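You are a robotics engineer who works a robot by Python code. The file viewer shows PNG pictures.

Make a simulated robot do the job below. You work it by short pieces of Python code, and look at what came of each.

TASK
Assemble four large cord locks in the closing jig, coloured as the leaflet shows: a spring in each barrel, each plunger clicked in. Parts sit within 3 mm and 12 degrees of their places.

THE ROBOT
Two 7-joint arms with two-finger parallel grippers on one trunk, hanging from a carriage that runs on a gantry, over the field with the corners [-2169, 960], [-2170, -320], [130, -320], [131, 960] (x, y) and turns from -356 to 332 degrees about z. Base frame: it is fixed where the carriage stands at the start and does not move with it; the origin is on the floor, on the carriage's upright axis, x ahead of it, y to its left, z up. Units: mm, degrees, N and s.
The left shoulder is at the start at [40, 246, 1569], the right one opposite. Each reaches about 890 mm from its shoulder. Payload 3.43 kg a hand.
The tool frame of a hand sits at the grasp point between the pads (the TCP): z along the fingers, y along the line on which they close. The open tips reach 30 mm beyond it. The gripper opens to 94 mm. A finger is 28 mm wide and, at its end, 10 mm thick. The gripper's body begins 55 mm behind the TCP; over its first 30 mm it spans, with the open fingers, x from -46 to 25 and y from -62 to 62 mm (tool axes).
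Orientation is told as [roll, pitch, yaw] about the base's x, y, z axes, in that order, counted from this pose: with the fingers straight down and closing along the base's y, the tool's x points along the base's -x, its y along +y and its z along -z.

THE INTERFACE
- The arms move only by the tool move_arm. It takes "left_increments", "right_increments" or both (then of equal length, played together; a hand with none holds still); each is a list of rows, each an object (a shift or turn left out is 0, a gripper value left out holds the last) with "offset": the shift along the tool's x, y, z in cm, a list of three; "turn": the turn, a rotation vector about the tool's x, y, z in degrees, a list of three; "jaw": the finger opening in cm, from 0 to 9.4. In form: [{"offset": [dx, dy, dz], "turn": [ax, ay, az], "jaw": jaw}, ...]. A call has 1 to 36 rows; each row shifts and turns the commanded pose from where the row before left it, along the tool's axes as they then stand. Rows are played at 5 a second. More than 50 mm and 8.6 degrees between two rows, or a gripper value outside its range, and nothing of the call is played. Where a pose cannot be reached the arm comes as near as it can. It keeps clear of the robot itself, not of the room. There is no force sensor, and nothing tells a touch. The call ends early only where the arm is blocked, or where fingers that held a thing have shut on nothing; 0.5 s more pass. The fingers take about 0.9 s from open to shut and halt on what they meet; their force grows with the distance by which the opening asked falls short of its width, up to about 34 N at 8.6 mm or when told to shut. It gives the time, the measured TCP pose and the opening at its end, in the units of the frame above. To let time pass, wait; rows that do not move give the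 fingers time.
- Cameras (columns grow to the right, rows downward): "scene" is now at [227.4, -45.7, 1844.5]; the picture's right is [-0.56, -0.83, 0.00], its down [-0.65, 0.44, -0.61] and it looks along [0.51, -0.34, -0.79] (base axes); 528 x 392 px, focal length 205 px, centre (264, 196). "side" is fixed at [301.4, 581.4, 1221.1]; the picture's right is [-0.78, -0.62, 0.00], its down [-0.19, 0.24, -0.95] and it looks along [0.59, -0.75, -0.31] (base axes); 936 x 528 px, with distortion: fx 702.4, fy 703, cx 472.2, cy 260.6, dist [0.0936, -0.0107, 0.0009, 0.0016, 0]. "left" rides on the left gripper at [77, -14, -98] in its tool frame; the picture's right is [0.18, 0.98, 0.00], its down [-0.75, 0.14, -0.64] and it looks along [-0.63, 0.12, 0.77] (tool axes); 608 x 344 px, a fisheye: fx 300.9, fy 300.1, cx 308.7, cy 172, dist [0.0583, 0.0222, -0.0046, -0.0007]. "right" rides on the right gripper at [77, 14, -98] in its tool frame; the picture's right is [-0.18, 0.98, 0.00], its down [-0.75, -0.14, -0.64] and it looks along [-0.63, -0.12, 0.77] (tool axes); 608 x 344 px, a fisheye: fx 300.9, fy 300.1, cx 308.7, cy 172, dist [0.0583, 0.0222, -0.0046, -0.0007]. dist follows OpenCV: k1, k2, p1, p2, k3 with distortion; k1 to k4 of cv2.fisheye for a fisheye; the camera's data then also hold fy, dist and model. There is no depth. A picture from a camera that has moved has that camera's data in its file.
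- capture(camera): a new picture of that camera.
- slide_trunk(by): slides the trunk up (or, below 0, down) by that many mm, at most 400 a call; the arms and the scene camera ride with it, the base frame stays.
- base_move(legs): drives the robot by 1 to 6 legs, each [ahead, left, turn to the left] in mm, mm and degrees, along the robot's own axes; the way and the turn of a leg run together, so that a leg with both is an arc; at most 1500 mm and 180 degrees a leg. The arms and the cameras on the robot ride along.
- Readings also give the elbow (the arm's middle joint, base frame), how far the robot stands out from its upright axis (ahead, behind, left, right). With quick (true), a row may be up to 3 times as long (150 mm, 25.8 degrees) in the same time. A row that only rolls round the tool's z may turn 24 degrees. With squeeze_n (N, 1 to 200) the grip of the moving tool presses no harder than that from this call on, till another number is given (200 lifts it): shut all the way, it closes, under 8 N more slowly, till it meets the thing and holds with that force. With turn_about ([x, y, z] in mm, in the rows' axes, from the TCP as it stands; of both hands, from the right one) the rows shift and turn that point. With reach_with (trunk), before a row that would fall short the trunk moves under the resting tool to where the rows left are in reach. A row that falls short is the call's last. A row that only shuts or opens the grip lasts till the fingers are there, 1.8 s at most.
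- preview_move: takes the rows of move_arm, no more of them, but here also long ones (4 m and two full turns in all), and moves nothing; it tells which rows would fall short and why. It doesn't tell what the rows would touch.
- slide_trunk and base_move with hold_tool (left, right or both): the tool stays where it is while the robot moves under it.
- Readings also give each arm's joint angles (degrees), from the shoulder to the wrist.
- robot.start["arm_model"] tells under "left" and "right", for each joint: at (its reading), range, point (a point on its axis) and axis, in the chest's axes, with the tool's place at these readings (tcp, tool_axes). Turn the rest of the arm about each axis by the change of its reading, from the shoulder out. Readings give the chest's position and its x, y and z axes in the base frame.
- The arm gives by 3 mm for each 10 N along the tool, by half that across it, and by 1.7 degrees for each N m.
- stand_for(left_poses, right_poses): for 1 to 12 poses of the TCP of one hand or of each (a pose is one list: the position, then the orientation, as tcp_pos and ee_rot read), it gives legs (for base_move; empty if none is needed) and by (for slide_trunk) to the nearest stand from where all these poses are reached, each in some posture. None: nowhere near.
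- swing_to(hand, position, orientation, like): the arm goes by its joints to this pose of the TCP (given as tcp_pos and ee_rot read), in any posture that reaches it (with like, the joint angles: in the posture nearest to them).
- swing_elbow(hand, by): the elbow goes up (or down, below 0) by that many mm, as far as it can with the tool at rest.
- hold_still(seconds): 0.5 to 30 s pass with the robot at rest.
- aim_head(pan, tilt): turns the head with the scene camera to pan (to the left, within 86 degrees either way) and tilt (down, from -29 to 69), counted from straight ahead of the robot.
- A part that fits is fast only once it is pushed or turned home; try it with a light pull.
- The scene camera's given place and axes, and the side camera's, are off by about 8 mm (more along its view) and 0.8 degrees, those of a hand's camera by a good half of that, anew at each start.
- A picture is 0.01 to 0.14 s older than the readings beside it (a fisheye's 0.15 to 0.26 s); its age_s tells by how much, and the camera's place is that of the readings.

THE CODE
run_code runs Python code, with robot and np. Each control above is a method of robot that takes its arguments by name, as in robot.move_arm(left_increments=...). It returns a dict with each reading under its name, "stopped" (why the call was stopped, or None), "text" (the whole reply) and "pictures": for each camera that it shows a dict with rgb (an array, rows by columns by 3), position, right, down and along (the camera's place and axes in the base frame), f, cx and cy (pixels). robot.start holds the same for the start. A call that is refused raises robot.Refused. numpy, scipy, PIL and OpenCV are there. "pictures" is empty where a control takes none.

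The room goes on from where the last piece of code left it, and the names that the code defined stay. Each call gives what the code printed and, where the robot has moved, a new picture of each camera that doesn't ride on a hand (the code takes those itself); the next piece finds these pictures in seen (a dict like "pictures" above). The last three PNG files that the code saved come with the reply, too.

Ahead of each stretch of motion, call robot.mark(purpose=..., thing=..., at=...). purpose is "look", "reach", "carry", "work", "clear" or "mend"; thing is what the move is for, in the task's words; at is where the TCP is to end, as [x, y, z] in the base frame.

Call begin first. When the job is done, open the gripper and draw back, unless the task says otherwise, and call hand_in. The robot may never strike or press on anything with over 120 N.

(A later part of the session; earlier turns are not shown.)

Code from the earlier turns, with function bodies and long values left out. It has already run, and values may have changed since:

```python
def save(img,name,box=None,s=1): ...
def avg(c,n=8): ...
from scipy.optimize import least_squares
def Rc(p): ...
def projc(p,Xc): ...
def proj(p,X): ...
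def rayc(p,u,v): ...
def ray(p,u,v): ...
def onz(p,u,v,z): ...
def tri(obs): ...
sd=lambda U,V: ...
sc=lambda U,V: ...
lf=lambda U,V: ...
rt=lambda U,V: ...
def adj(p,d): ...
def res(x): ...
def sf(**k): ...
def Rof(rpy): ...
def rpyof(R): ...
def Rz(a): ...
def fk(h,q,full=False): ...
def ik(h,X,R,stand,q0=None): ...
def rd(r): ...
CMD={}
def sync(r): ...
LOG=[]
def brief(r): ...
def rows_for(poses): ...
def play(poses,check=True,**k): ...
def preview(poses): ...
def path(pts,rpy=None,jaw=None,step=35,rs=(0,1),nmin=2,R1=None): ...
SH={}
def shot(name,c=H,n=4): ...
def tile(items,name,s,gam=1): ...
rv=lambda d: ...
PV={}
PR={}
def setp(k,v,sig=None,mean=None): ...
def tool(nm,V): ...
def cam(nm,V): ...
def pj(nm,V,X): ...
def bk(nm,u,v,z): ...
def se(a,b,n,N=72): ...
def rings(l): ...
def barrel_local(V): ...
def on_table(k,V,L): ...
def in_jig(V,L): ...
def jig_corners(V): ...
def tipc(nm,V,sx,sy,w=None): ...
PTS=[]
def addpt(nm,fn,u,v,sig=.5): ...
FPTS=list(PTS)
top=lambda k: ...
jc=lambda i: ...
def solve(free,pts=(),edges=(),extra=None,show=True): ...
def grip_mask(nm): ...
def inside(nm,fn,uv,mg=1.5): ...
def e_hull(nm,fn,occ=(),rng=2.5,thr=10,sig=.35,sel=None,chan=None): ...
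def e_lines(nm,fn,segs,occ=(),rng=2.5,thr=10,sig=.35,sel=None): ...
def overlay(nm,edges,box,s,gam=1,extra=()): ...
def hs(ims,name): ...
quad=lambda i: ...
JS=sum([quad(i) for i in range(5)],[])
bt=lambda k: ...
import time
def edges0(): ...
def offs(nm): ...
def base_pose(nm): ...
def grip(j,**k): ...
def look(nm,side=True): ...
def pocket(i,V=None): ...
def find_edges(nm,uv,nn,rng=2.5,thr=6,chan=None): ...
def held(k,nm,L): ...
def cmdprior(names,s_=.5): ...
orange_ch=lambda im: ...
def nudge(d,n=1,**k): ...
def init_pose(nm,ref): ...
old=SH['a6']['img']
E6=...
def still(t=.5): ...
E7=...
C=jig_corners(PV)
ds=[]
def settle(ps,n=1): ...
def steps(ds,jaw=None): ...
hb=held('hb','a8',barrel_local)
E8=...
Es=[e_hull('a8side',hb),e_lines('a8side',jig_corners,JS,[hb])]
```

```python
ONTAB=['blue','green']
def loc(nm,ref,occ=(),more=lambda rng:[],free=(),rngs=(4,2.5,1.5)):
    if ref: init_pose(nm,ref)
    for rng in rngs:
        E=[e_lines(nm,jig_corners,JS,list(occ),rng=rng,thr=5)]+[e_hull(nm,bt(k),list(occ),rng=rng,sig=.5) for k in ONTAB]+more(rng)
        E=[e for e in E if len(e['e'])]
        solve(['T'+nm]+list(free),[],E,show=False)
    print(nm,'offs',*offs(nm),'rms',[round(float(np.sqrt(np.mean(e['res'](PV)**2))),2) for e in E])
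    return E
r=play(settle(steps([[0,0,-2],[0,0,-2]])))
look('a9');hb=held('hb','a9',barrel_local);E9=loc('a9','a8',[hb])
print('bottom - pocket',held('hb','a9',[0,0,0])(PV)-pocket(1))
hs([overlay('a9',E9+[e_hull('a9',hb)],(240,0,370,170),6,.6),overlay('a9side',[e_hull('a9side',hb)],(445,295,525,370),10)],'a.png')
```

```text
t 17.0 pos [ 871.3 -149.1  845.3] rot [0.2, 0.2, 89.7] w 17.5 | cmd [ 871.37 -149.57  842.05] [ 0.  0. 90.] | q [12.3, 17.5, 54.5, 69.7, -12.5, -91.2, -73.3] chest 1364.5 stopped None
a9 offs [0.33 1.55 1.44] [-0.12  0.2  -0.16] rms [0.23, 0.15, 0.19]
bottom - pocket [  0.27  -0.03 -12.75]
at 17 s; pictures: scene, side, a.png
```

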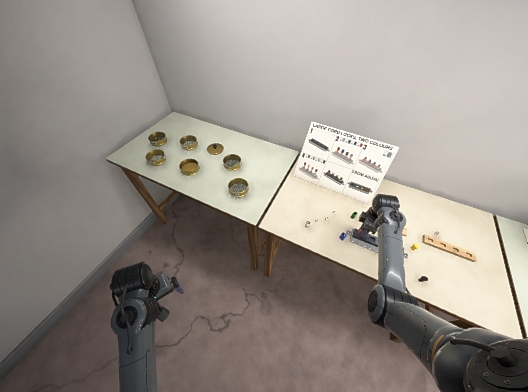

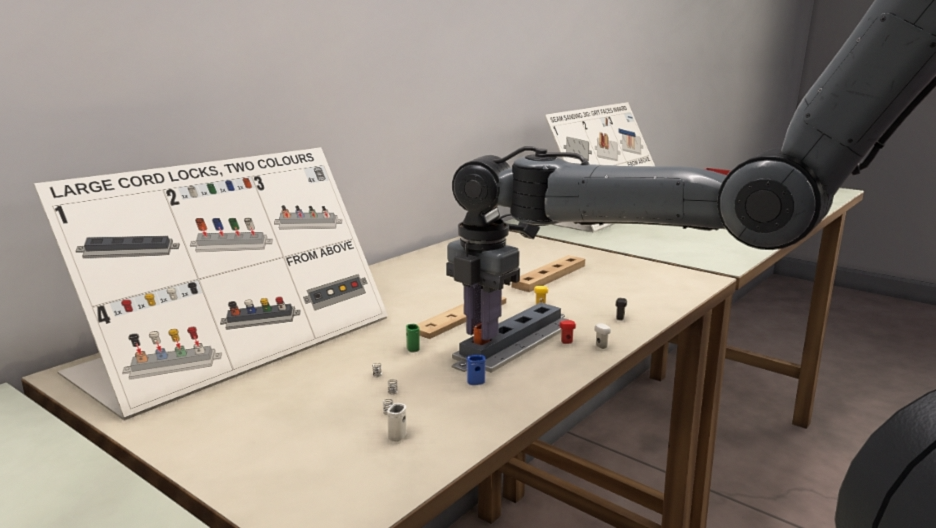

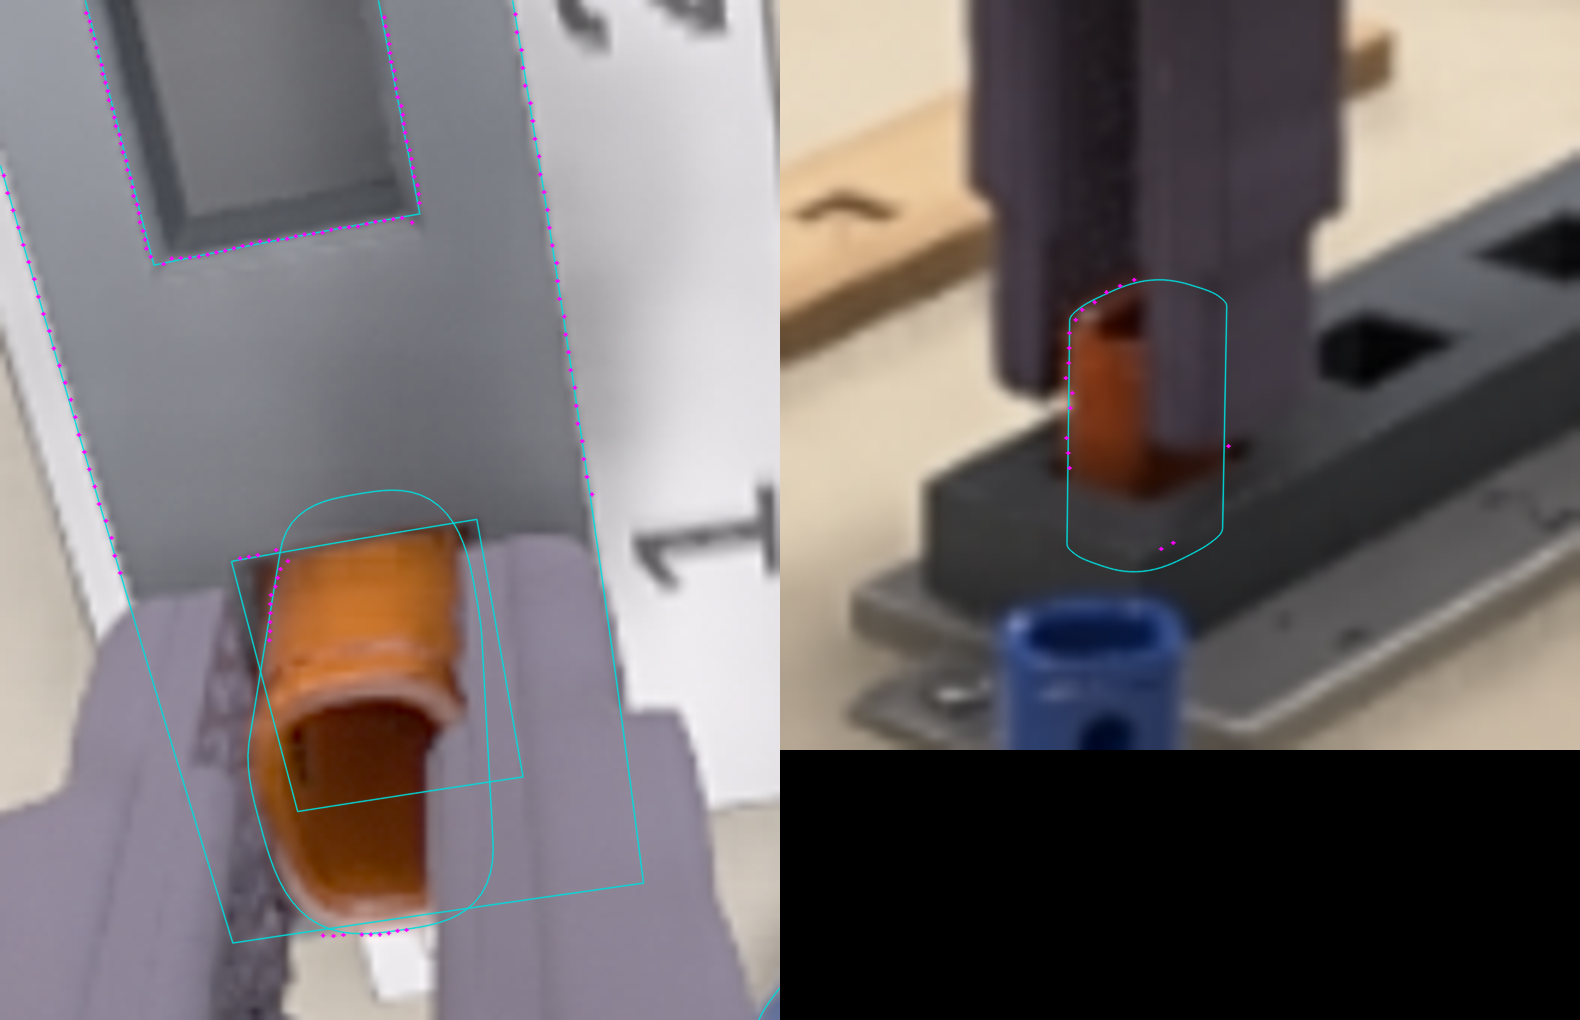

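```python
C=jig_corners(PV)
def f(x):
    r=[]
    for nm,i,uv in [('a2',2,(436/8,80+562/8)),('a2',6,(110/8,80+470/8)),('a7',5,(240+205/6,168/6)),('a8',5,(240+180/6,220/6))]:
        ins=np.sign(np.mean(C[4*(i//4):4*(i//4)+4],0)-C[i])*[x[0],x[1],0];r+=list(pj(nm,PV,C[i]+ins-[0,0,x[2]])[0]-uv)
    return r
so=least_squares(f,[.5,.5,14]);print('inset, depth',so.x,so.fun)
assert so.x[2]<14
def arch(g,ztop,yaw,jaw=None,step=32,rs=(.15,.85),R1=None):
    c=CMD['X'];return path([[c[0],c[1],(c[2]+2*ztop)/3],[c[0],c[1],ztop],[g[0],g[1],ztop],[g[0],g[1],(g[2]+2*ztop)/3],g],[0,0,yaw],jaw=jaw,step=step,rs=rs,R1=R1)
def show(ps):
    for X,R,j in ps: print(X,rpyof(R),j)
def offat(X):
    d=np.hypot(X[0]-362,X[1]+201);return np.array([-.2,np.interp(X[1],[-150,45],[1.7,0]),np.interp(d,[470,512,700],[-1.7,-3.2,-3.6])])
robot.mark(purpose='clear',thing='orange barrel',at=(pocket(1)+[0,0,65]).tolist())
r=play(steps([[0,0,4],[0,0,0]],jaw=34))
G=np.r_[PV['blue'][:2],PV['tab'][0]+53]
robot.mark(purpose='reach',thing='blue barrel',at=G.tolist())
ps=arch(G-offat(G),892,PV['blue'][2],step=22,rs=(.2,.8));show(ps)
assert r['right_gripper_width']>28
r=play(settle(ps));look('b0')
setp('J1',[0,0,-12.5,0,0,0],[.4,.4,.3,.7,.7,1.5])
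def seated(i,L):
    def fn(V):
        h=V['J%d'%i];return in_jig(V,(L(V) if callable(L) else np.asarray(L,float))@Rz(90).T@rv(h[3:]).T+h[:3]+[0,(2.5-i)*V['jigd'][0],0])
    return fn
for rng in (4,2.5,1.5):
    Eb0=[e_hull('b0',bt(k),rng=rng,sig=.5) for k in ['blue','green']];solve(['Tb0'],[],Eb0,show=False)
X,R=tool('b0',PV);print(offs('b0'),'top in tool',R.T@(top('blue')(PV)-X))
hs([overlay('b0',Eb0,(0,0,500,260),3)],'a.png')
```

```text
inset, depth [ 1.29 -0.14 13.68] [ 0.23  0.35  0.82  0.77 -0.07  0.64  0.76 -0.23]
t 17.9 pos [ 871.6 -147.7  844.2] rot [0.2, 0.2, 89.7] w 34.3 | cmd [ 871.37 -149.57  846.05] [ 0.  0. 90.] | q [12.4, 17.5, 54.4, 69.8, -12.5, -91.3, -73.2] chest 1364.3 stopped None
[ 871.36 -149.55  850.61] [ 0.  0. 90.] None
[ 870.5  -148.16  864.14] [ 0.   0.  89.8] None
[ 863.63 -137.16  878.87] [ 0.    0.   83.48] None
[ 853.11 -120.31  883.34] [ 0.    0.   75.28] None
[ 842.38 -103.13  880.75] [ 0.    0.   67.08] None
[833.27 -88.52 870.1 ] [ 0.    0.   58.87] None
[829.28 -82.14 851.63] [ 0.    0.   52.55] None
[828.88 -81.49 837.98] [ 0.    0.   52.35] None
[828.87 -81.48 833.43] [ 0.    0.   52.35] None
t 20.3 pos [826.1 -79.8 831.2] rot [-0.2, 0.0, 52.6] w 34.3 | cmd [828.87 -81.48 833.43] [ 0.    0.   52.35] | q [10.7, 10.8, 43.3, 76.0, 5.9, -91.1, -42.5] chest 1364.3 stopped None
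(array([-2.06,  1.7 , -3.8 ]), array([-0.34, -0.22,  0.16])) top in tool [-0.69 -1.74 15.57]
at 20 s; pictures: scene, side, a.png
```

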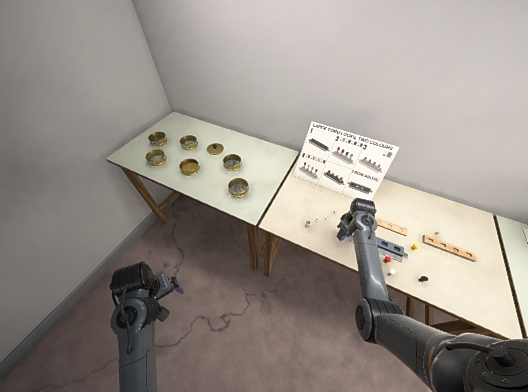

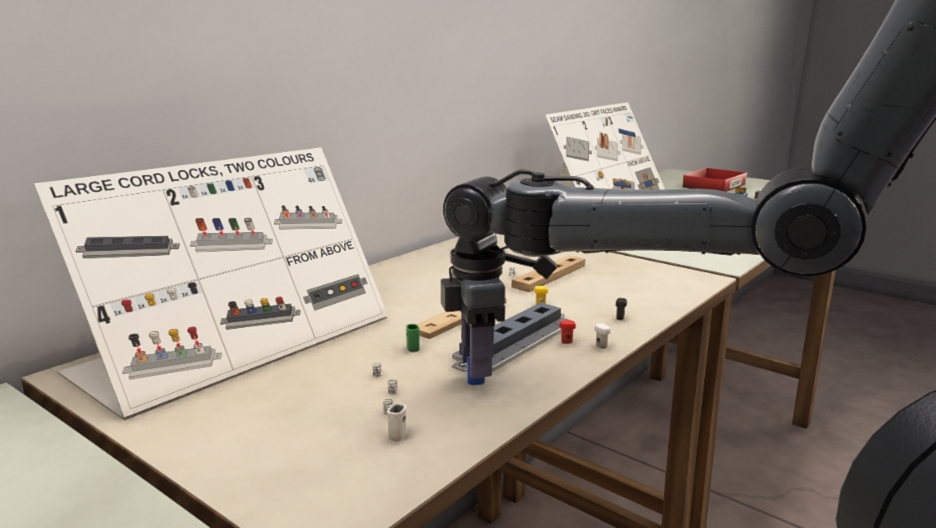

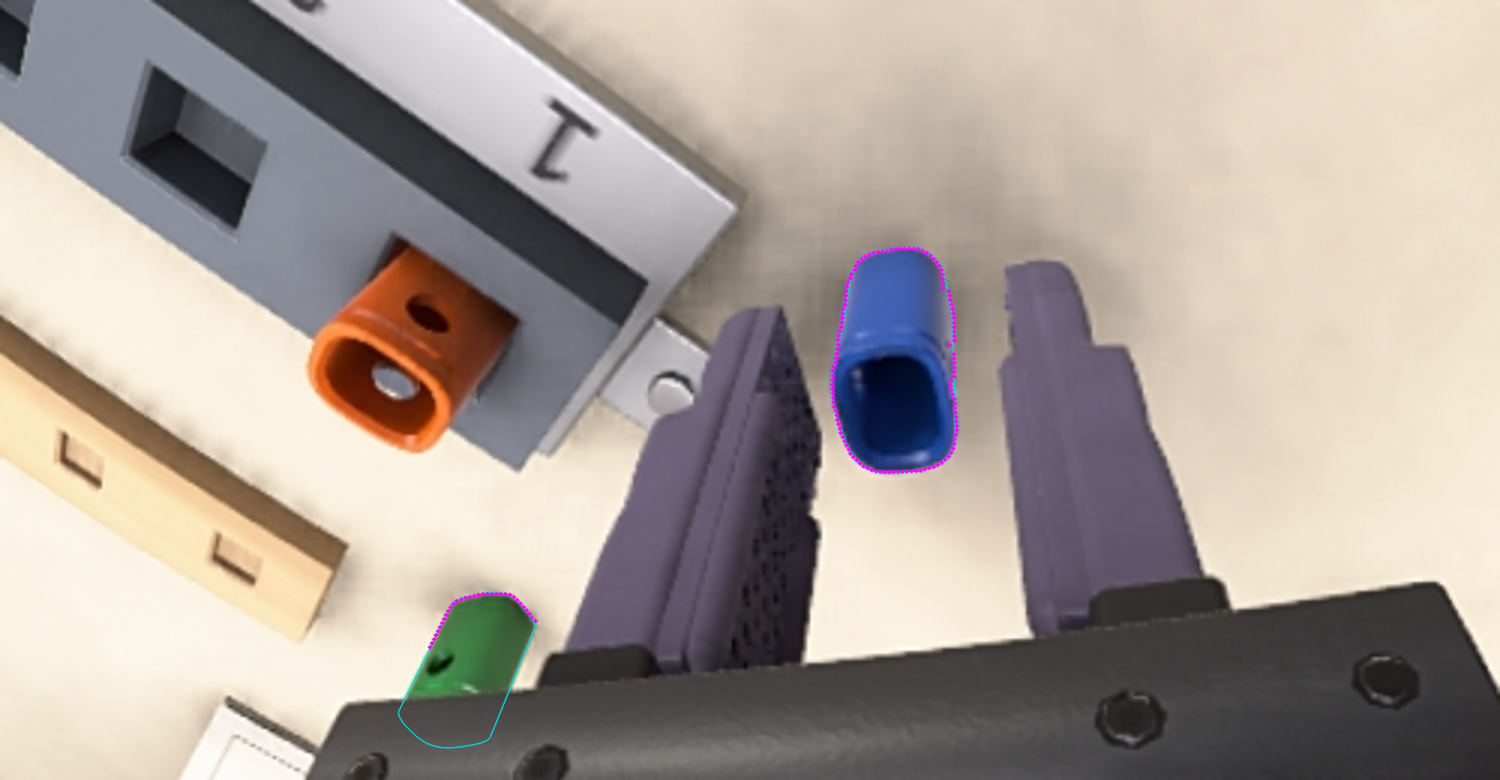

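```python
def centre_grip(d_tool,sq,pre=None,dyaw=0):
    d=CMD['R']@np.array(d_tool,float);X=CMD['X']+d;R=Rz(dyaw)@CMD['R']
    return play([(X,R,pre),(X,R,0)],squeeze_n=sq)
sb=lambda i:seated(i,barrel_local)
def barrel_upper(V):
    a,b,Hh,n,e=V['bar'];return rings([(a,b,n,14),(a,b,n,Hh-e),(a-e,b-e,n,Hh)])
def e_seated(nm,i,occ=(),rng=2,thr=6,sig=.5):
    low=seated(i,lambda V:rings([(V['bar'][0],V['bar'][1],V['bar'][3],z) for z in(0,14)]))
    return e_hull(nm,seated(i,barrel_upper),list(occ)+[low],rng=rng,thr=thr,sig=sig)
Eb0=loc('b0',None,[sb(1)],lambda rng:[e_seated('b0',1,rng=rng)],['J1'],rngs=(2.5,1.5));print(PV['J1'])
X,R=tool('b0',PV);t=R.T@(top('blue')(PV)-X);print(t)
r=centre_grip([t[0],t[1],0],20);assert 15<r['right_gripper_width']<19
ONTAB=['green']
zb=t[2]+PV['bar'][2]
setp('hb2',[0,0,zb,0,0,0],[1,.5,.5,.7,1,.7])
G=pocket(2)+[0,0,zb+3.5]
robot.mark(purpose='carry',thing='blue barrel',at=(G-[0,0,16]).tolist())
ps=arch(G-[0,1.3,-3.3],922,90,step=25,rs=(.15,.8));show(ps)
```

```text
b0 offs [-2.56  1.22 -2.79] [-0.32 -0.08  0.15] rms [0.55, 0.46, 0.45, 0.39]
[ -0.47   0.05 -12.62  -0.54  -0.36  -0.68]
[-1.4  -1.87 16.57]
t 21.6 pos [828.8 -82.  832.2] rot [-0.2, 0.0, 52.2] w 17.2 | cmd [831.21 -81.52 833.43] [ 0.    0.   52.35] | q [11.0, 11.0, 43.5, 75.6, 6.1, -91.0, -42.3] chest 1364.3 stopped None
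[831.21 -81.52 837.97] [ 0.    0.   52.35] None
[831.31 -81.83 851.6 ] [ 0.    0.   52.71] None
[832.54 -85.45 873.63] [ 0.    0.   57.39] None
[837.01 -98.68 893.97] [ 0.    0.   63.59] None
[ 844.05 -119.54  905.45] [ 0.    0.   69.78] None
[ 851.9 -142.8  909.8] [ 0.    0.   75.98] None
[ 859.87 -166.38  908.39] [ 0.    0.   82.17] None
[ 867.23 -188.19  899.23] [ 0.    0.   88.15] None
[ 870.9  -199.05  880.57] [ 0.  0. 90.] None
[ 871.26 -200.1   867.01] [ 0.  0. 90.] None
[ 871.26 -200.12  862.46] [ 0.  0. 90.] None
at 22 s; pictures: scene, side
```

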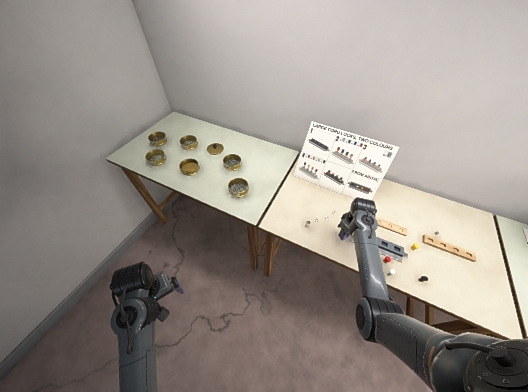

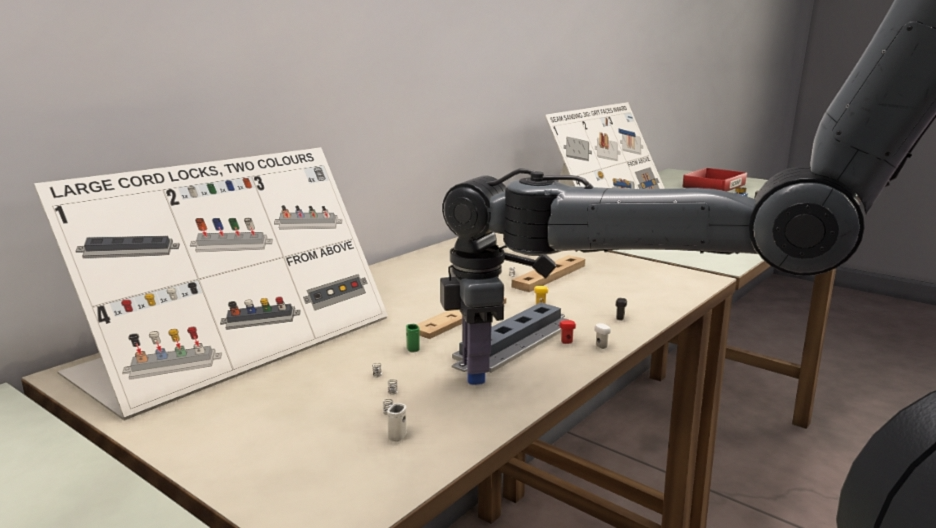

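```python
r=play(settle(ps));look('b1')
hb=held('hb2','b1',barrel_local)
Eb1=loc('b1','a7',[hb,sb(1)],lambda rng:[e_hull('b1',hb,rng=rng,sig=.5)],['hb2'])
print(PV['hb2'],'bottom - pocket',held('hb2','b1',[0,0,0])(PV)-pocket(2))
hs([overlay('b1',Eb1,(130,0,380,220),4,.6),overlay('b1side',[e_hull('b1side',hb)],(475,285,535,360),10)],'a.png')
hs([overlay('b0',[],(25,5,105,95),9,.8),overlay('b0',Eb0,(0,0,220,170),4,.8)],'b.png')
```

```text
t 24.3 pos [ 869.  -200.2  859. ] rot [0.1, 0.2, 89.9] w 17.2 | cmd [ 871.26 -200.12  862.46] [ 0.  0. 90.] | q [10.3, 17.8, 61.5, 73.3, -15.0, -94.0, -77.5] chest 1364.3 stopped None
b1 offs [-0.91  2.4  -3.59] [-0.15  0.15  0.03] rms [0.25, 1.05, 0.18]
[ 0.25 -0.14 52.39  0.22 -0.43 -0.15] bottom - pocket [-0.91  0.71  3.16]
at 24 s; pictures: scene, side, a.png, b.png
```

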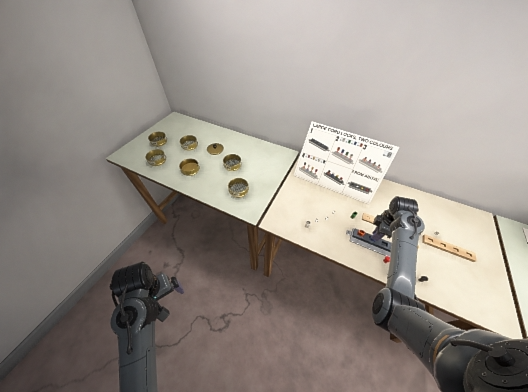

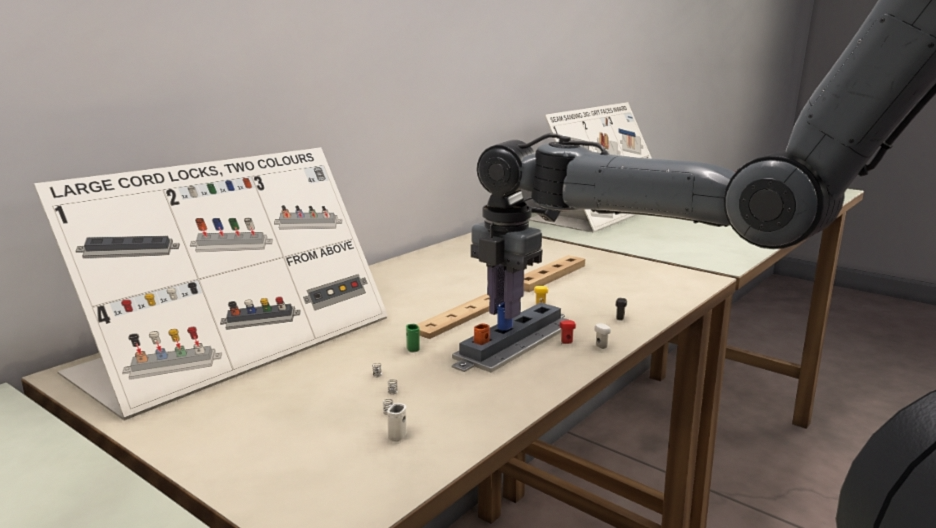

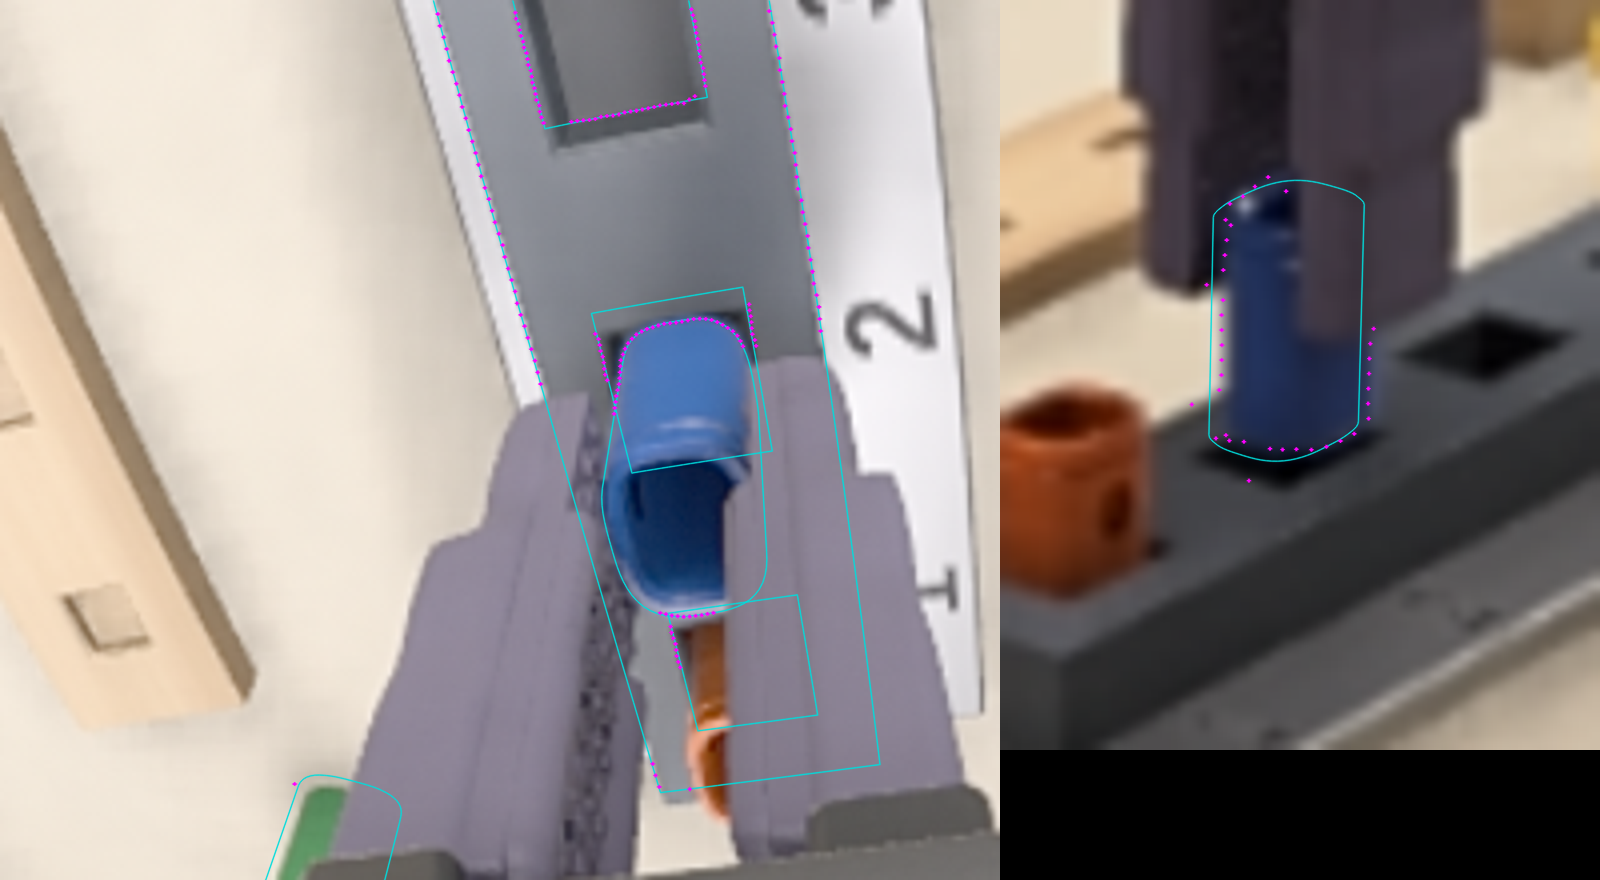

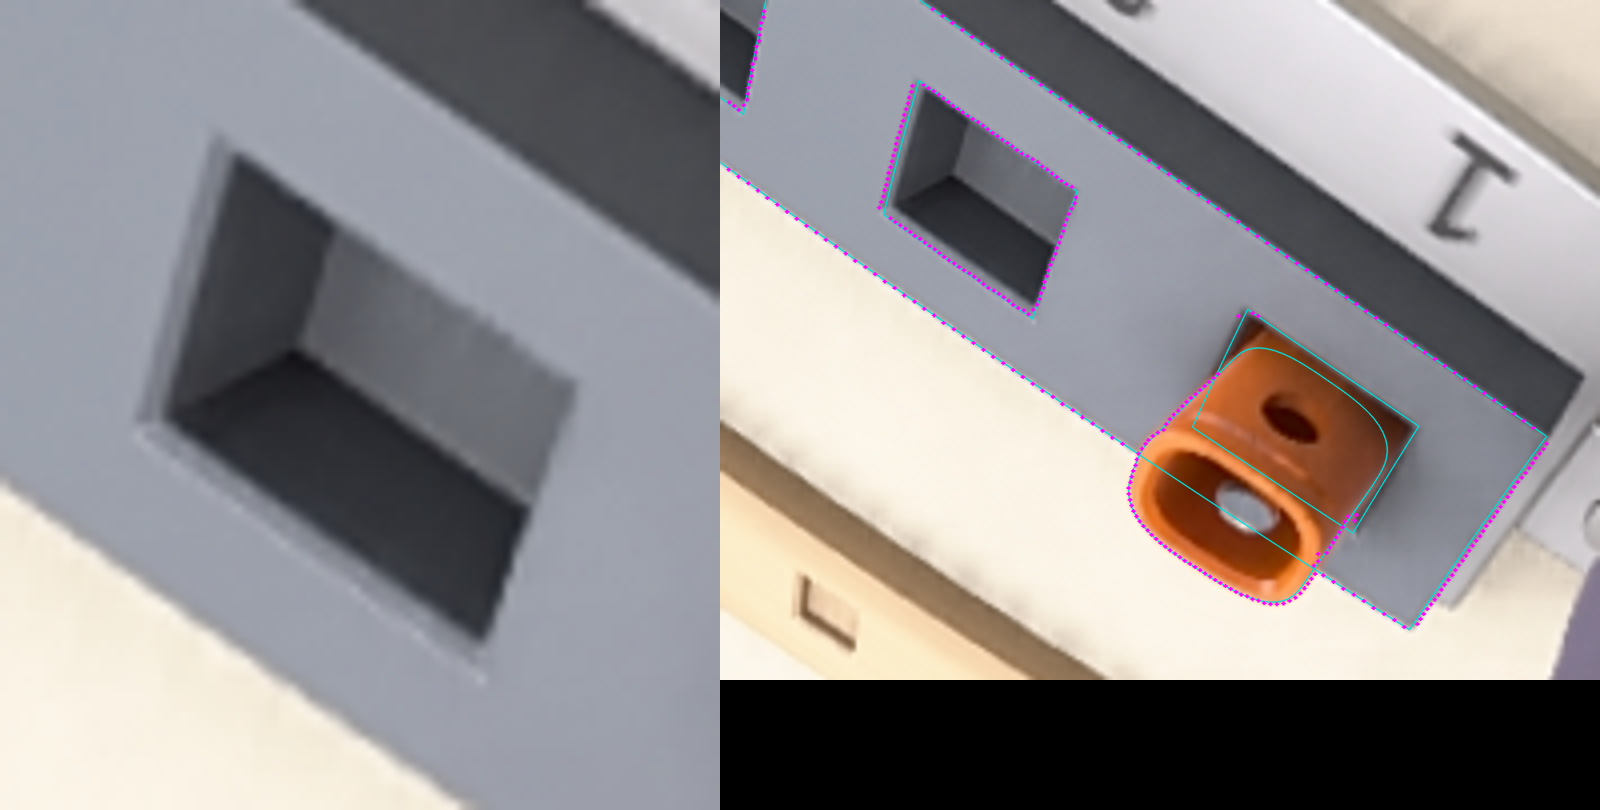

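```python
setp('jigd',[52,9.6,12.6,20,104.3,1.2,13],[1,1,1,1,3,.4,1.5]);setp('jigh',[17.5],2)
_sq=np.array([[-1,1],[1,1],[1,-1],[-1,-1.]]);_sq16=np.tile(_sq,(4,1));_py=np.repeat(1.5-np.arange(4),4)
def jig_corners(V):
    pit,hx,hy,bx,by,c,dp=V['jigd'];L=np.zeros((40,3))
    L[:16,0]=_sq16[:,0]*hx;L[:16,1]=_sq16[:,1]*hy+_py*pit;L[:16,2]=-c
    L[16:20,:2]=_sq*[bx,by];L[20:24]=L[16:20];L[20:24,2]=-V['jigh'][0];L[24:]=L[:16];L[24:,2]=-dp
    return in_jig(V,L)
def e_jig(nm,occ=(),rng=2,thr=5,empty=(1,2,3,4)):
    C=cam(nm,PV)[0];j=PV['jig'];d=PV['jigd'];segs=list(JS)
    if C[0]<j[0]-d[3]-25: segs.append((23,20))
    if C[0]>j[0]+d[3]+25: segs.append((21,22))
    if C[1]>j[1]+d[4]+25: segs.append((20,21))
    if C[1]<j[1]-d[4]-25: segs.append((22,23))
    E=[e_lines(nm,jig_corners,segs,list(occ),rng=rng,thr=thr)]
    if SH[nm]['cam']=='right':
        for i in empty:
            m=lambda V,i=i:jig_corners(V)[4*i-4:4*i]
            e=e_lines(nm,jig_corners,quad(5+i),list(occ),rng=rng,thr=thr,sel=lambda uv,nn:inside(nm,m,uv,-2.5))
            if len(e['e']):E.append(e)
    return E
def score(E): return sum(np.exp(-.5*(e['res'](PV)/.5)**2).sum() for e in E)
EMPTY=[2,3,4]
def loc(nm,occ=(),more=lambda rng:[],free=(),rngs=(3,2,1.3),starts=((0,0,0),(0,1.8,0),(0,-1.8,0),(1.5,0,0),(-1.5,0,0)),ontab=None,empty=None,jig=True):
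    best=None;f0={k:PV[k].copy() for k in free};base_pose(nm)
    for st in starts:
        PV['T'+nm]=np.r_[st,0,0,0.];PV.update({k:v.copy() for k,v in f0.items()})
        for rng in rngs:
            E=(e_jig(nm,occ,rng,empty=EMPTY if empty is None else empty) if jig else [])+[e_hull(nm,bt(k),list(occ),rng=rng,sig=.5) for k in (ONTAB if ontab is None else ontab)]+more(rng)
            E=[e for e in E if len(e['e'])]
            solve(['T'+nm]+list(free),[],E,show=False)
        sc_=score(E)
        if best is None or sc_>best[0]:best=(sc_,E,{k:PV[k].copy() for k in ['T'+nm]+list(free)})
    PV.update(best[2]);E=best[1]
    print(nm,'offs',*offs(nm),'dT',PV['T'+nm],'rms',[(len(e['e']),round(float(np.sqrt(np.mean(e['res'](PV)**2))),2)) for e in E])
    return E
t0=time.time()
PTS2=FPTS+[PTS[-1]]+[q for q in PTS[len(FPTS):] if q[3]==.7]
EE={}
def build():
    for nm,occ in [('a1',[]),('a2',[]),('a3',[bt('blue')]),('s0',[bt('blue')])]: EE[nm]=e_jig(nm,occ,1.3)
    for nm,ks in [('a2',['orange','blue','green']),('a3',['orange','blue']),('a1',['blue','green']),('a0',['green']),('s0',['orange','blue','green']),('r0',['orange'])]:
        if nm in('a0','r0'):EE[nm]=[]
        EE[nm]+=[e_hull(nm,bt(k),rng=1.5,sig=.5) for k in ks]
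    EE['s0'].append(e_hull('s0',bt('white'),rng=1.5,sig=.5,sel=lambda uv,nn:nn[:,1]>-.1))
    for nm in ['a7','a8']:
        EE[nm]=e_jig(nm,[held('hb',nm,barrel_local)],1.5,empty=[2,3])+[e_hull(nm,bt(k),rng=1.5,sig=.5) for k in ['blue','green']]
    EE['b0']=e_jig('b0',[sb(1)],1.5,empty=[2,3])+[e_hull('b0',bt(k),rng=1.5,sig=.5) for k in ['blue','green']]+[e_seated('b0',1,rng=1.5)]
FREE=['he','side','tab','fing','jig','jigd','jigh','bar','orange','white','blue','green','J1','off']+['T'+n for n in ['r0','a0','a1','a2','a3','a7','a8','b0']]
for it in range(2):
    build();so=solve(FREE,PTS2,sum(EE.values(),[]),cmdprior(['a1','a2','a3','a7','b0'],1.0),show=it==1)
print(so.cost,time.time()-t0)
PV['hb2']=PR['hb2'][0].copy()
Eb1=loc('b1',[hb,sb(1)],lambda rng:[e_hull('b1',hb,rng=rng,sig=.5)],['hb2'])
print(PV['hb2'],'bottom - pocket',held('hb2','b1',[0,0,0])(PV)-pocket(2),time.time()-t0)
hs([overlay('b1',Eb1,(130,0,380,220),4,.6),overlay('b1side',[e_hull('b1side',hb)],(475,285,535,360),10)],'a.png')
hs([overlay('a7',EE['a7'],(240,0,370,170),5,.6),overlay('b0',EE['b0'],(0,0,220,170),4,.8)],'b.png')
```

```text
he [-3.7   2.86 -0.35 -0.28 -0.05 -0.46] +- [0.3  0.18 0.54 0.06 0.07 0.07]
side [-1.9  -0.32 -6.83  0.15 -0.38 -0.44] +- [1.28 0.96 1.73 0.05 0.08 0.07]
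tab [778.03] +- [0.66]
fing [13.77 30.02  0.57] +- [0.09 0.3  0.13]
jig [ 871.14 -224.76  803.37   -0.07] +- [0.5  0.52 0.63 0.09]
jigd [ 51.83   9.64  12.65  19.95 104.93   0.9   14.34] +- [0.11 0.03 0.04 0.04 0.2  0.03 0.08]
jigh [17.85] +- [0.06]
bar [11.82  8.94 35.83  3.08  0.67] +- [0.03 0.03 0.31 0.05 0.17]
orange [762.21  44.27  26.42] +- [0.39 0.39 0.47]
white [816.76  81.07 114.01] +- [0.48 0.47 1.59]
blue [828.79 -80.33  52.19] +- [0.39 0.38 0.47]
green [ 966.48 -102.92  148.81] +- [0.53 0.48 0.73]
J1 [ -0.44   0.32 -12.63  -0.33  -0.61  -0.28] +- [0.31 0.16 0.24 0.33 0.57 0.94]
off [-0.88  0.56 -2.02  0.04  0.15  0.04] +- [0.49 0.49 0.49 0.08 0.08 0.08]
Tr0 [ 0.07  0.09  0.52  0.07 -0.05 -0.  ] +- [0.8  0.8  0.81 0.1  0.11 0.11]
Ta0 [ 0.12 -0.2  -0.62 -0.03 -0.14  0.08] +- [0.63 0.65 0.62 0.1  0.09 0.08]
Ta1 [-1.17  0.92  0.34  0.11  0.03 -0.05] +- [0.5  0.46 0.56 0.07 0.08 0.06]
Ta2 [-0.19 -1.3   0.51  0.05 -0.07 -0.09] +- [0.39 0.38 0.39 0.06 0.07 0.05]
Ta3 [ 0.78  0.67  0.31 -0.09  0.04 -0.11] +- [0.39 0.37 0.38 0.07 0.08 0.06]
Ta7 [ 0.24 -0.37 -0.82  0.06  0.04  0.05] +- [0.42 0.45 0.36 0.08 0.07 0.05]
Ta8 [ 0.39  0.62 -0.4   0.1  -0.14 -0.  ] +- [0.42 0.45 0.37 0.09 0.08 0.06]
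Tb0 [ 0.03 -1.19  0.11  0.04  0.13  0.01] +- [0.36 0.37 0.37 0.07 0.07 0.06]
395.85045237799795 17.121569395065308
b1 offs [-1.18 -0.91 -3.23] [-0.17 -0.01 -0.07] dT [ 0.81 -0.29 -0.11  0.03 -0.17  0.02] rms [(127, 0.26), (39, 0.45), (45, 0.15)]
[ 0.08 -0.19 52.54  0.47 -0.72 -0.06] bottom - pocket [-0.89 -2.42  3.32] 18.84951949119568
at 24 s; pictures: a.png, b.png
```

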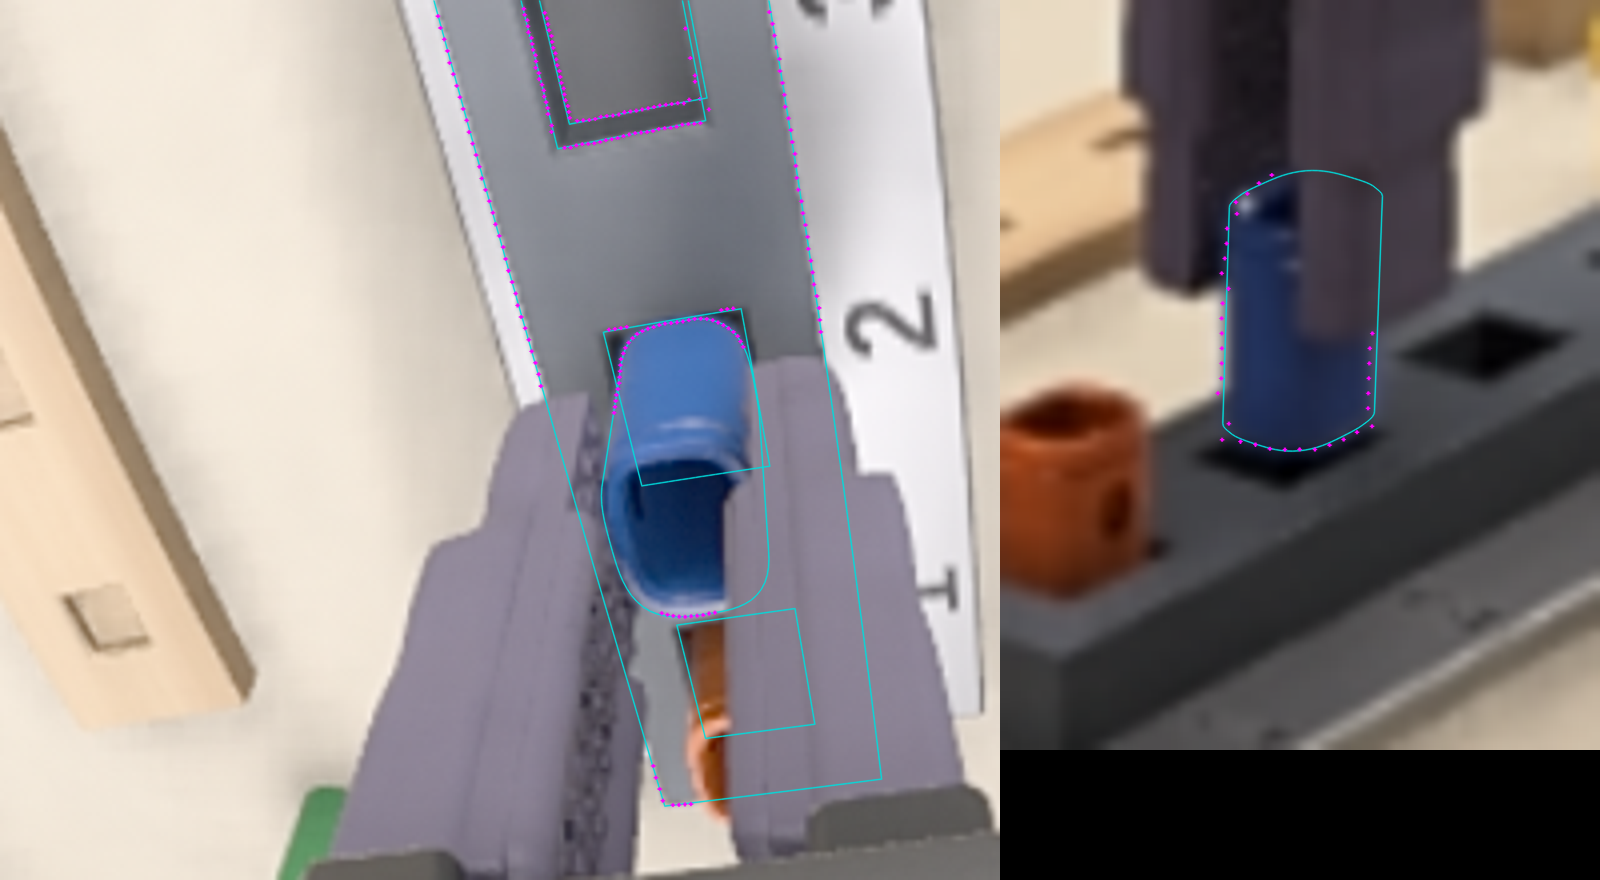

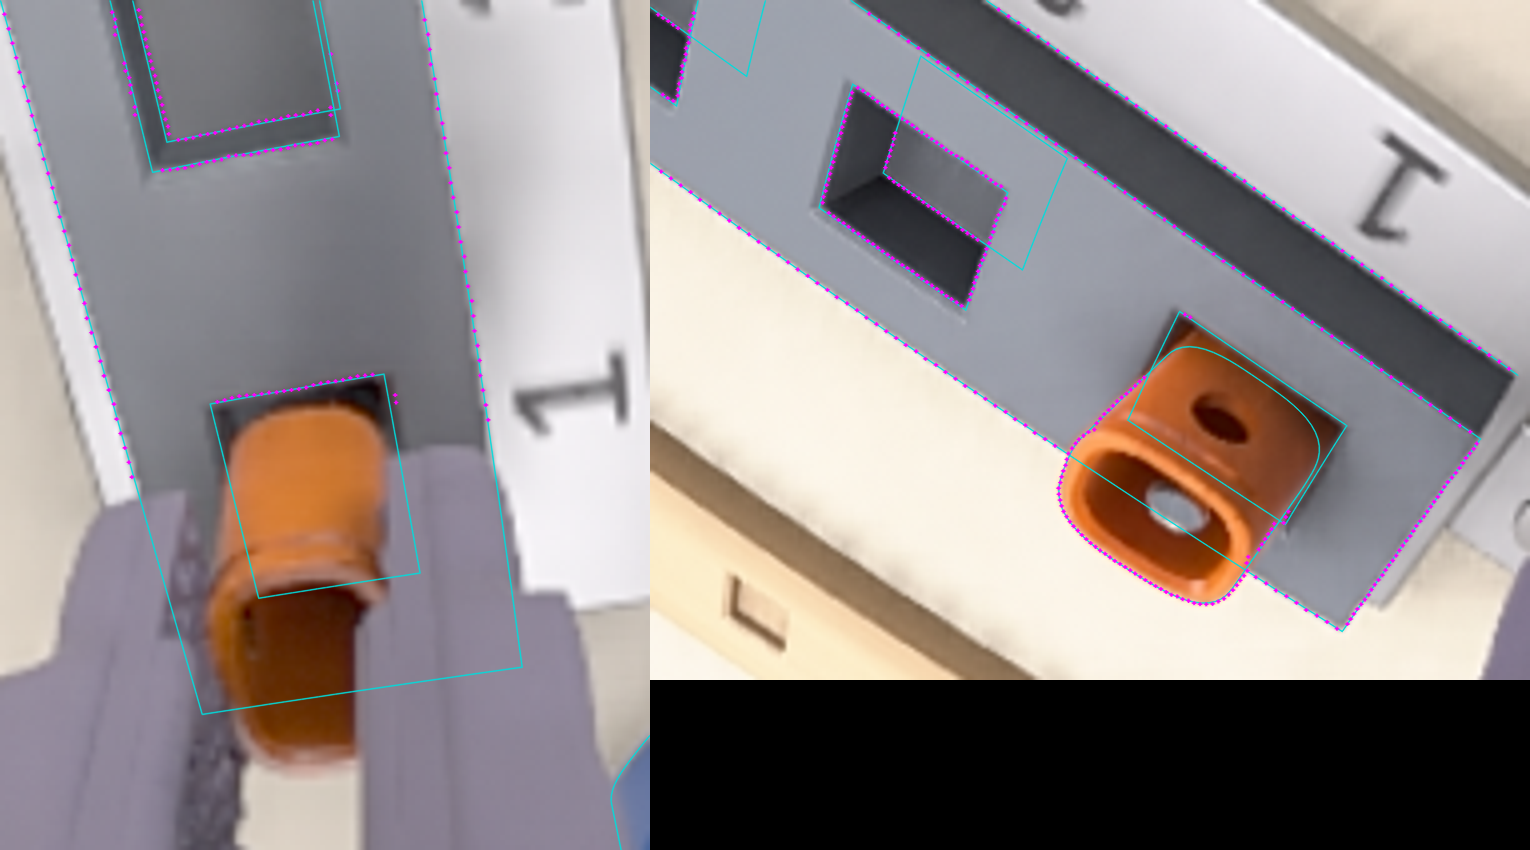

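```python
def e_ring(nm,fn,occ=(),rng=2,thr=6,sig=.4,sel=None,chan=None):
    q=pj(nm,PV,fn(PV));d=np.roll(q,-1,0)-np.roll(q,1,0);nn=np.stack([d[:,1],-d[:,0]],1)/np.linalg.norm(d,axis=1)[:,None]
    if ((q-q.mean(0))*nn).sum()<0: nn=-nn
    e,ok=find_edges(nm,q,nn,rng,thr,chan)
    for o in occ: ok&=~inside(nm,o,q,1.5)
    if sel: ok&=sel(q,nn)
    k=max(1,int(round(1.3/(np.linalg.norm(d,axis=1).mean()/2))));ok&=np.arange(len(q))%k==0
    e,nn=e[ok],nn[ok]
    return dict(nm=nm,e=e,sig=sig,res=lambda V:((pj(nm,V,fn(V)[ok])-e)*nn).sum(1),draw=lambda:[(lambda q:np.vstack([q,q[:1]]))(pj(nm,PV,fn(PV)))])
dark_in=lambda im:-255*((im/255)**2.2).max(-1)
setp('mouth',[9.5,6.6,3],[1,1,.5]);setp('hole',[3.6,24],[1,3])
mouth_local=lambda V:rings([(V['mouth'][0],V['mouth'][1],V['mouth'][2],V['bar'][2]-.5)])
_t=np.linspace(0,2*np.pi,24,endpoint=False)
def hole_local(sy): return lambda V:np.c_[V['hole'][0]*np.cos(_t),np.full(24,sy*(V['bar'][1]-.05)),V['hole'][1]+V['hole'][0]*np.sin(_t)]
setp('J1',PV['J1'],[.4,.4,3,.7,.7,1.5],[0,0,-13.5,0,0,0])
ot=lambda k,L:(lambda V:on_table(k,V,L(V)))
for rng in (2.5,1.5,1.2):
    E=[e_seated('b0',1,rng=rng),e_ring('b0',seated(1,mouth_local),rng=rng,chan=dark_in),e_ring('b0',seated(1,hole_local(1)),rng=rng,chan=dark_in),e_seated('b1side',1,rng=rng),e_ring('b1side',seated(1,mouth_local),rng=rng,chan=dark_in),e_ring('b1side',seated(1,hole_local(1)),rng=rng,chan=dark_in),
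       e_ring('s0',ot('orange',mouth_local),rng=rng,chan=dark_in),e_ring('s0',ot('orange',hole_local(1)),rng=rng,chan=dark_in),e_ring('s0',ot('blue',hole_local(1)),rng=rng,chan=dark_in),e_ring('a3',ot('orange',mouth_local),rng=rng,chan=dark_in),e_ring('a2',ot('blue',hole_local(1)),rng=rng,chan=dark_in),e_ring('b0',ot('blue',mouth_local),rng=rng,chan=dark_in)]
    E=[e for e in E if len(e['e'])]
    solve(['J1','mouth','hole'],[],E,show=rng<1.3)
hs([overlay('b0',E,(95,70,185,160),8),overlay('b1side',E+e_jig('b1side'),(465,315,500,355),14),overlay('s0',E+EE['s0'],(440,402,468,447),14)],'a.png')
```

```text
J1 [  0.27   0.38 -13.32   0.27  -0.54  -0.26] +- [0.21 0.13 0.14 0.22 0.3  0.49]
mouth [9.87 7.01 3.5 ] +- [0.04 0.05 0.13]
hole [ 4.03 23.59] +- [0.05 0.09]
at 24 s; pictures: a.png
```

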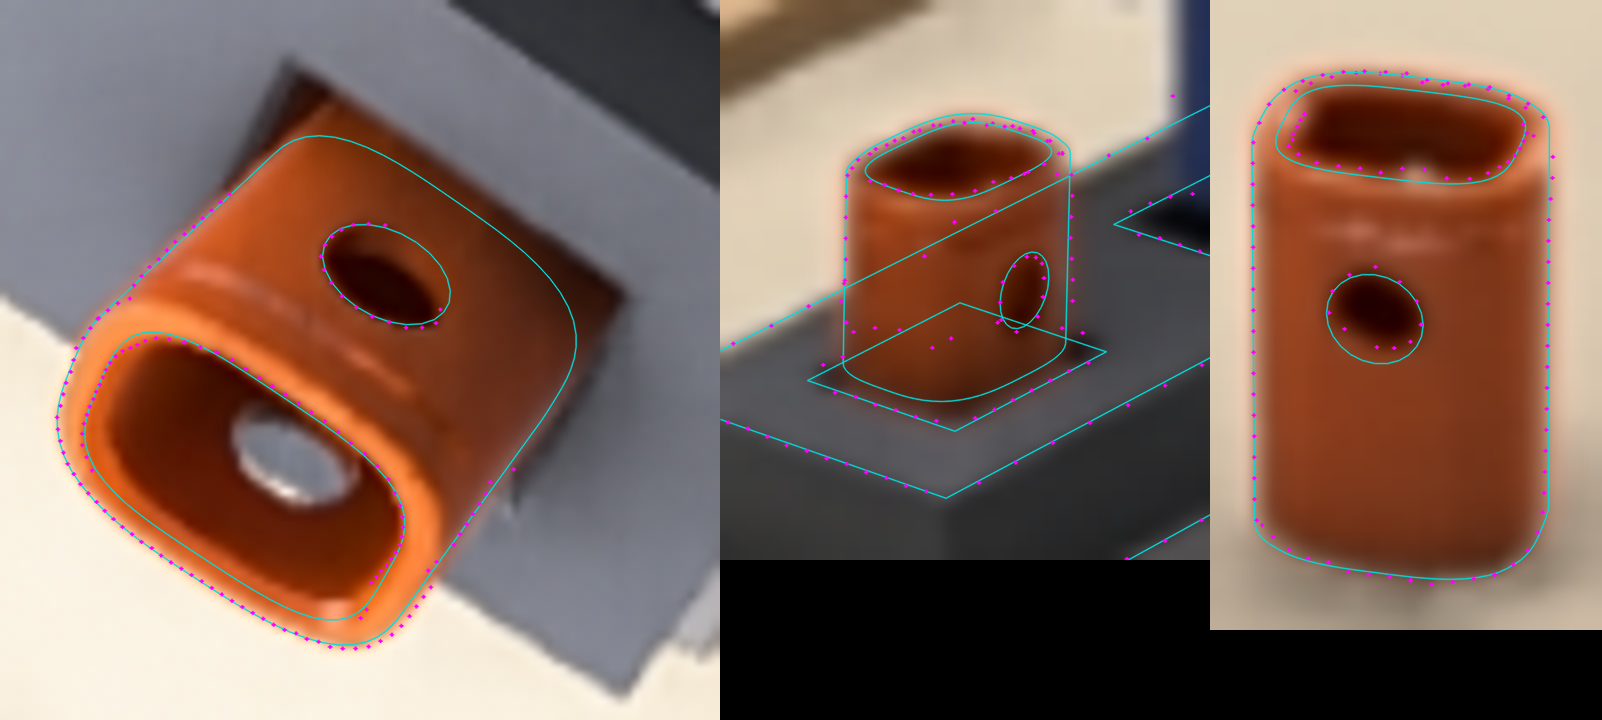

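```python
r=play(settle(steps([[.8,2.6,-.5],[0,0,-1],[0,0,-2.5],[0,0,-5],[0,0,-5.5],[0,0,-3],[0,0,-1]])))
look('b2');hb=held('hb2','b2',barrel_local)
E=loc('b2',[hb,sb(1)],ontab=[])
print('bottom - pocket',held('hb2','b2',[0,0,0])(PV)-pocket(2))
hs([overlay('b2',E+[e_hull('b2',hb)],(130,0,380,220),4,.6),overlay('b2side',[e_hull('b2side',hb)],(475,285,535,360),10)],'a.png')
```

```text
t 26.0 pos [ 871.2 -197.2  843.6] rot [0.2, 0.4, 90.0] w 17.2 | cmd [ 872.06 -197.52  843.96] [ 0.  0. 90.] | q [10.2, 18.4, 60.1, 70.1, -14.6, -91.2, -76.8] chest 1364.3 stopped None
b2 offs [-0.64  0.31 -1.43] [-0.35  0.07 -0.07] dT [ 0.48 -0.57 -0.64  0.1  -0.17 -0.01] rms [(127, 0.26), (39, 0.66)]
bottom - pocket [  0.37   1.24 -13.38]
at 26 s; pictures: scene, side, a.png
```

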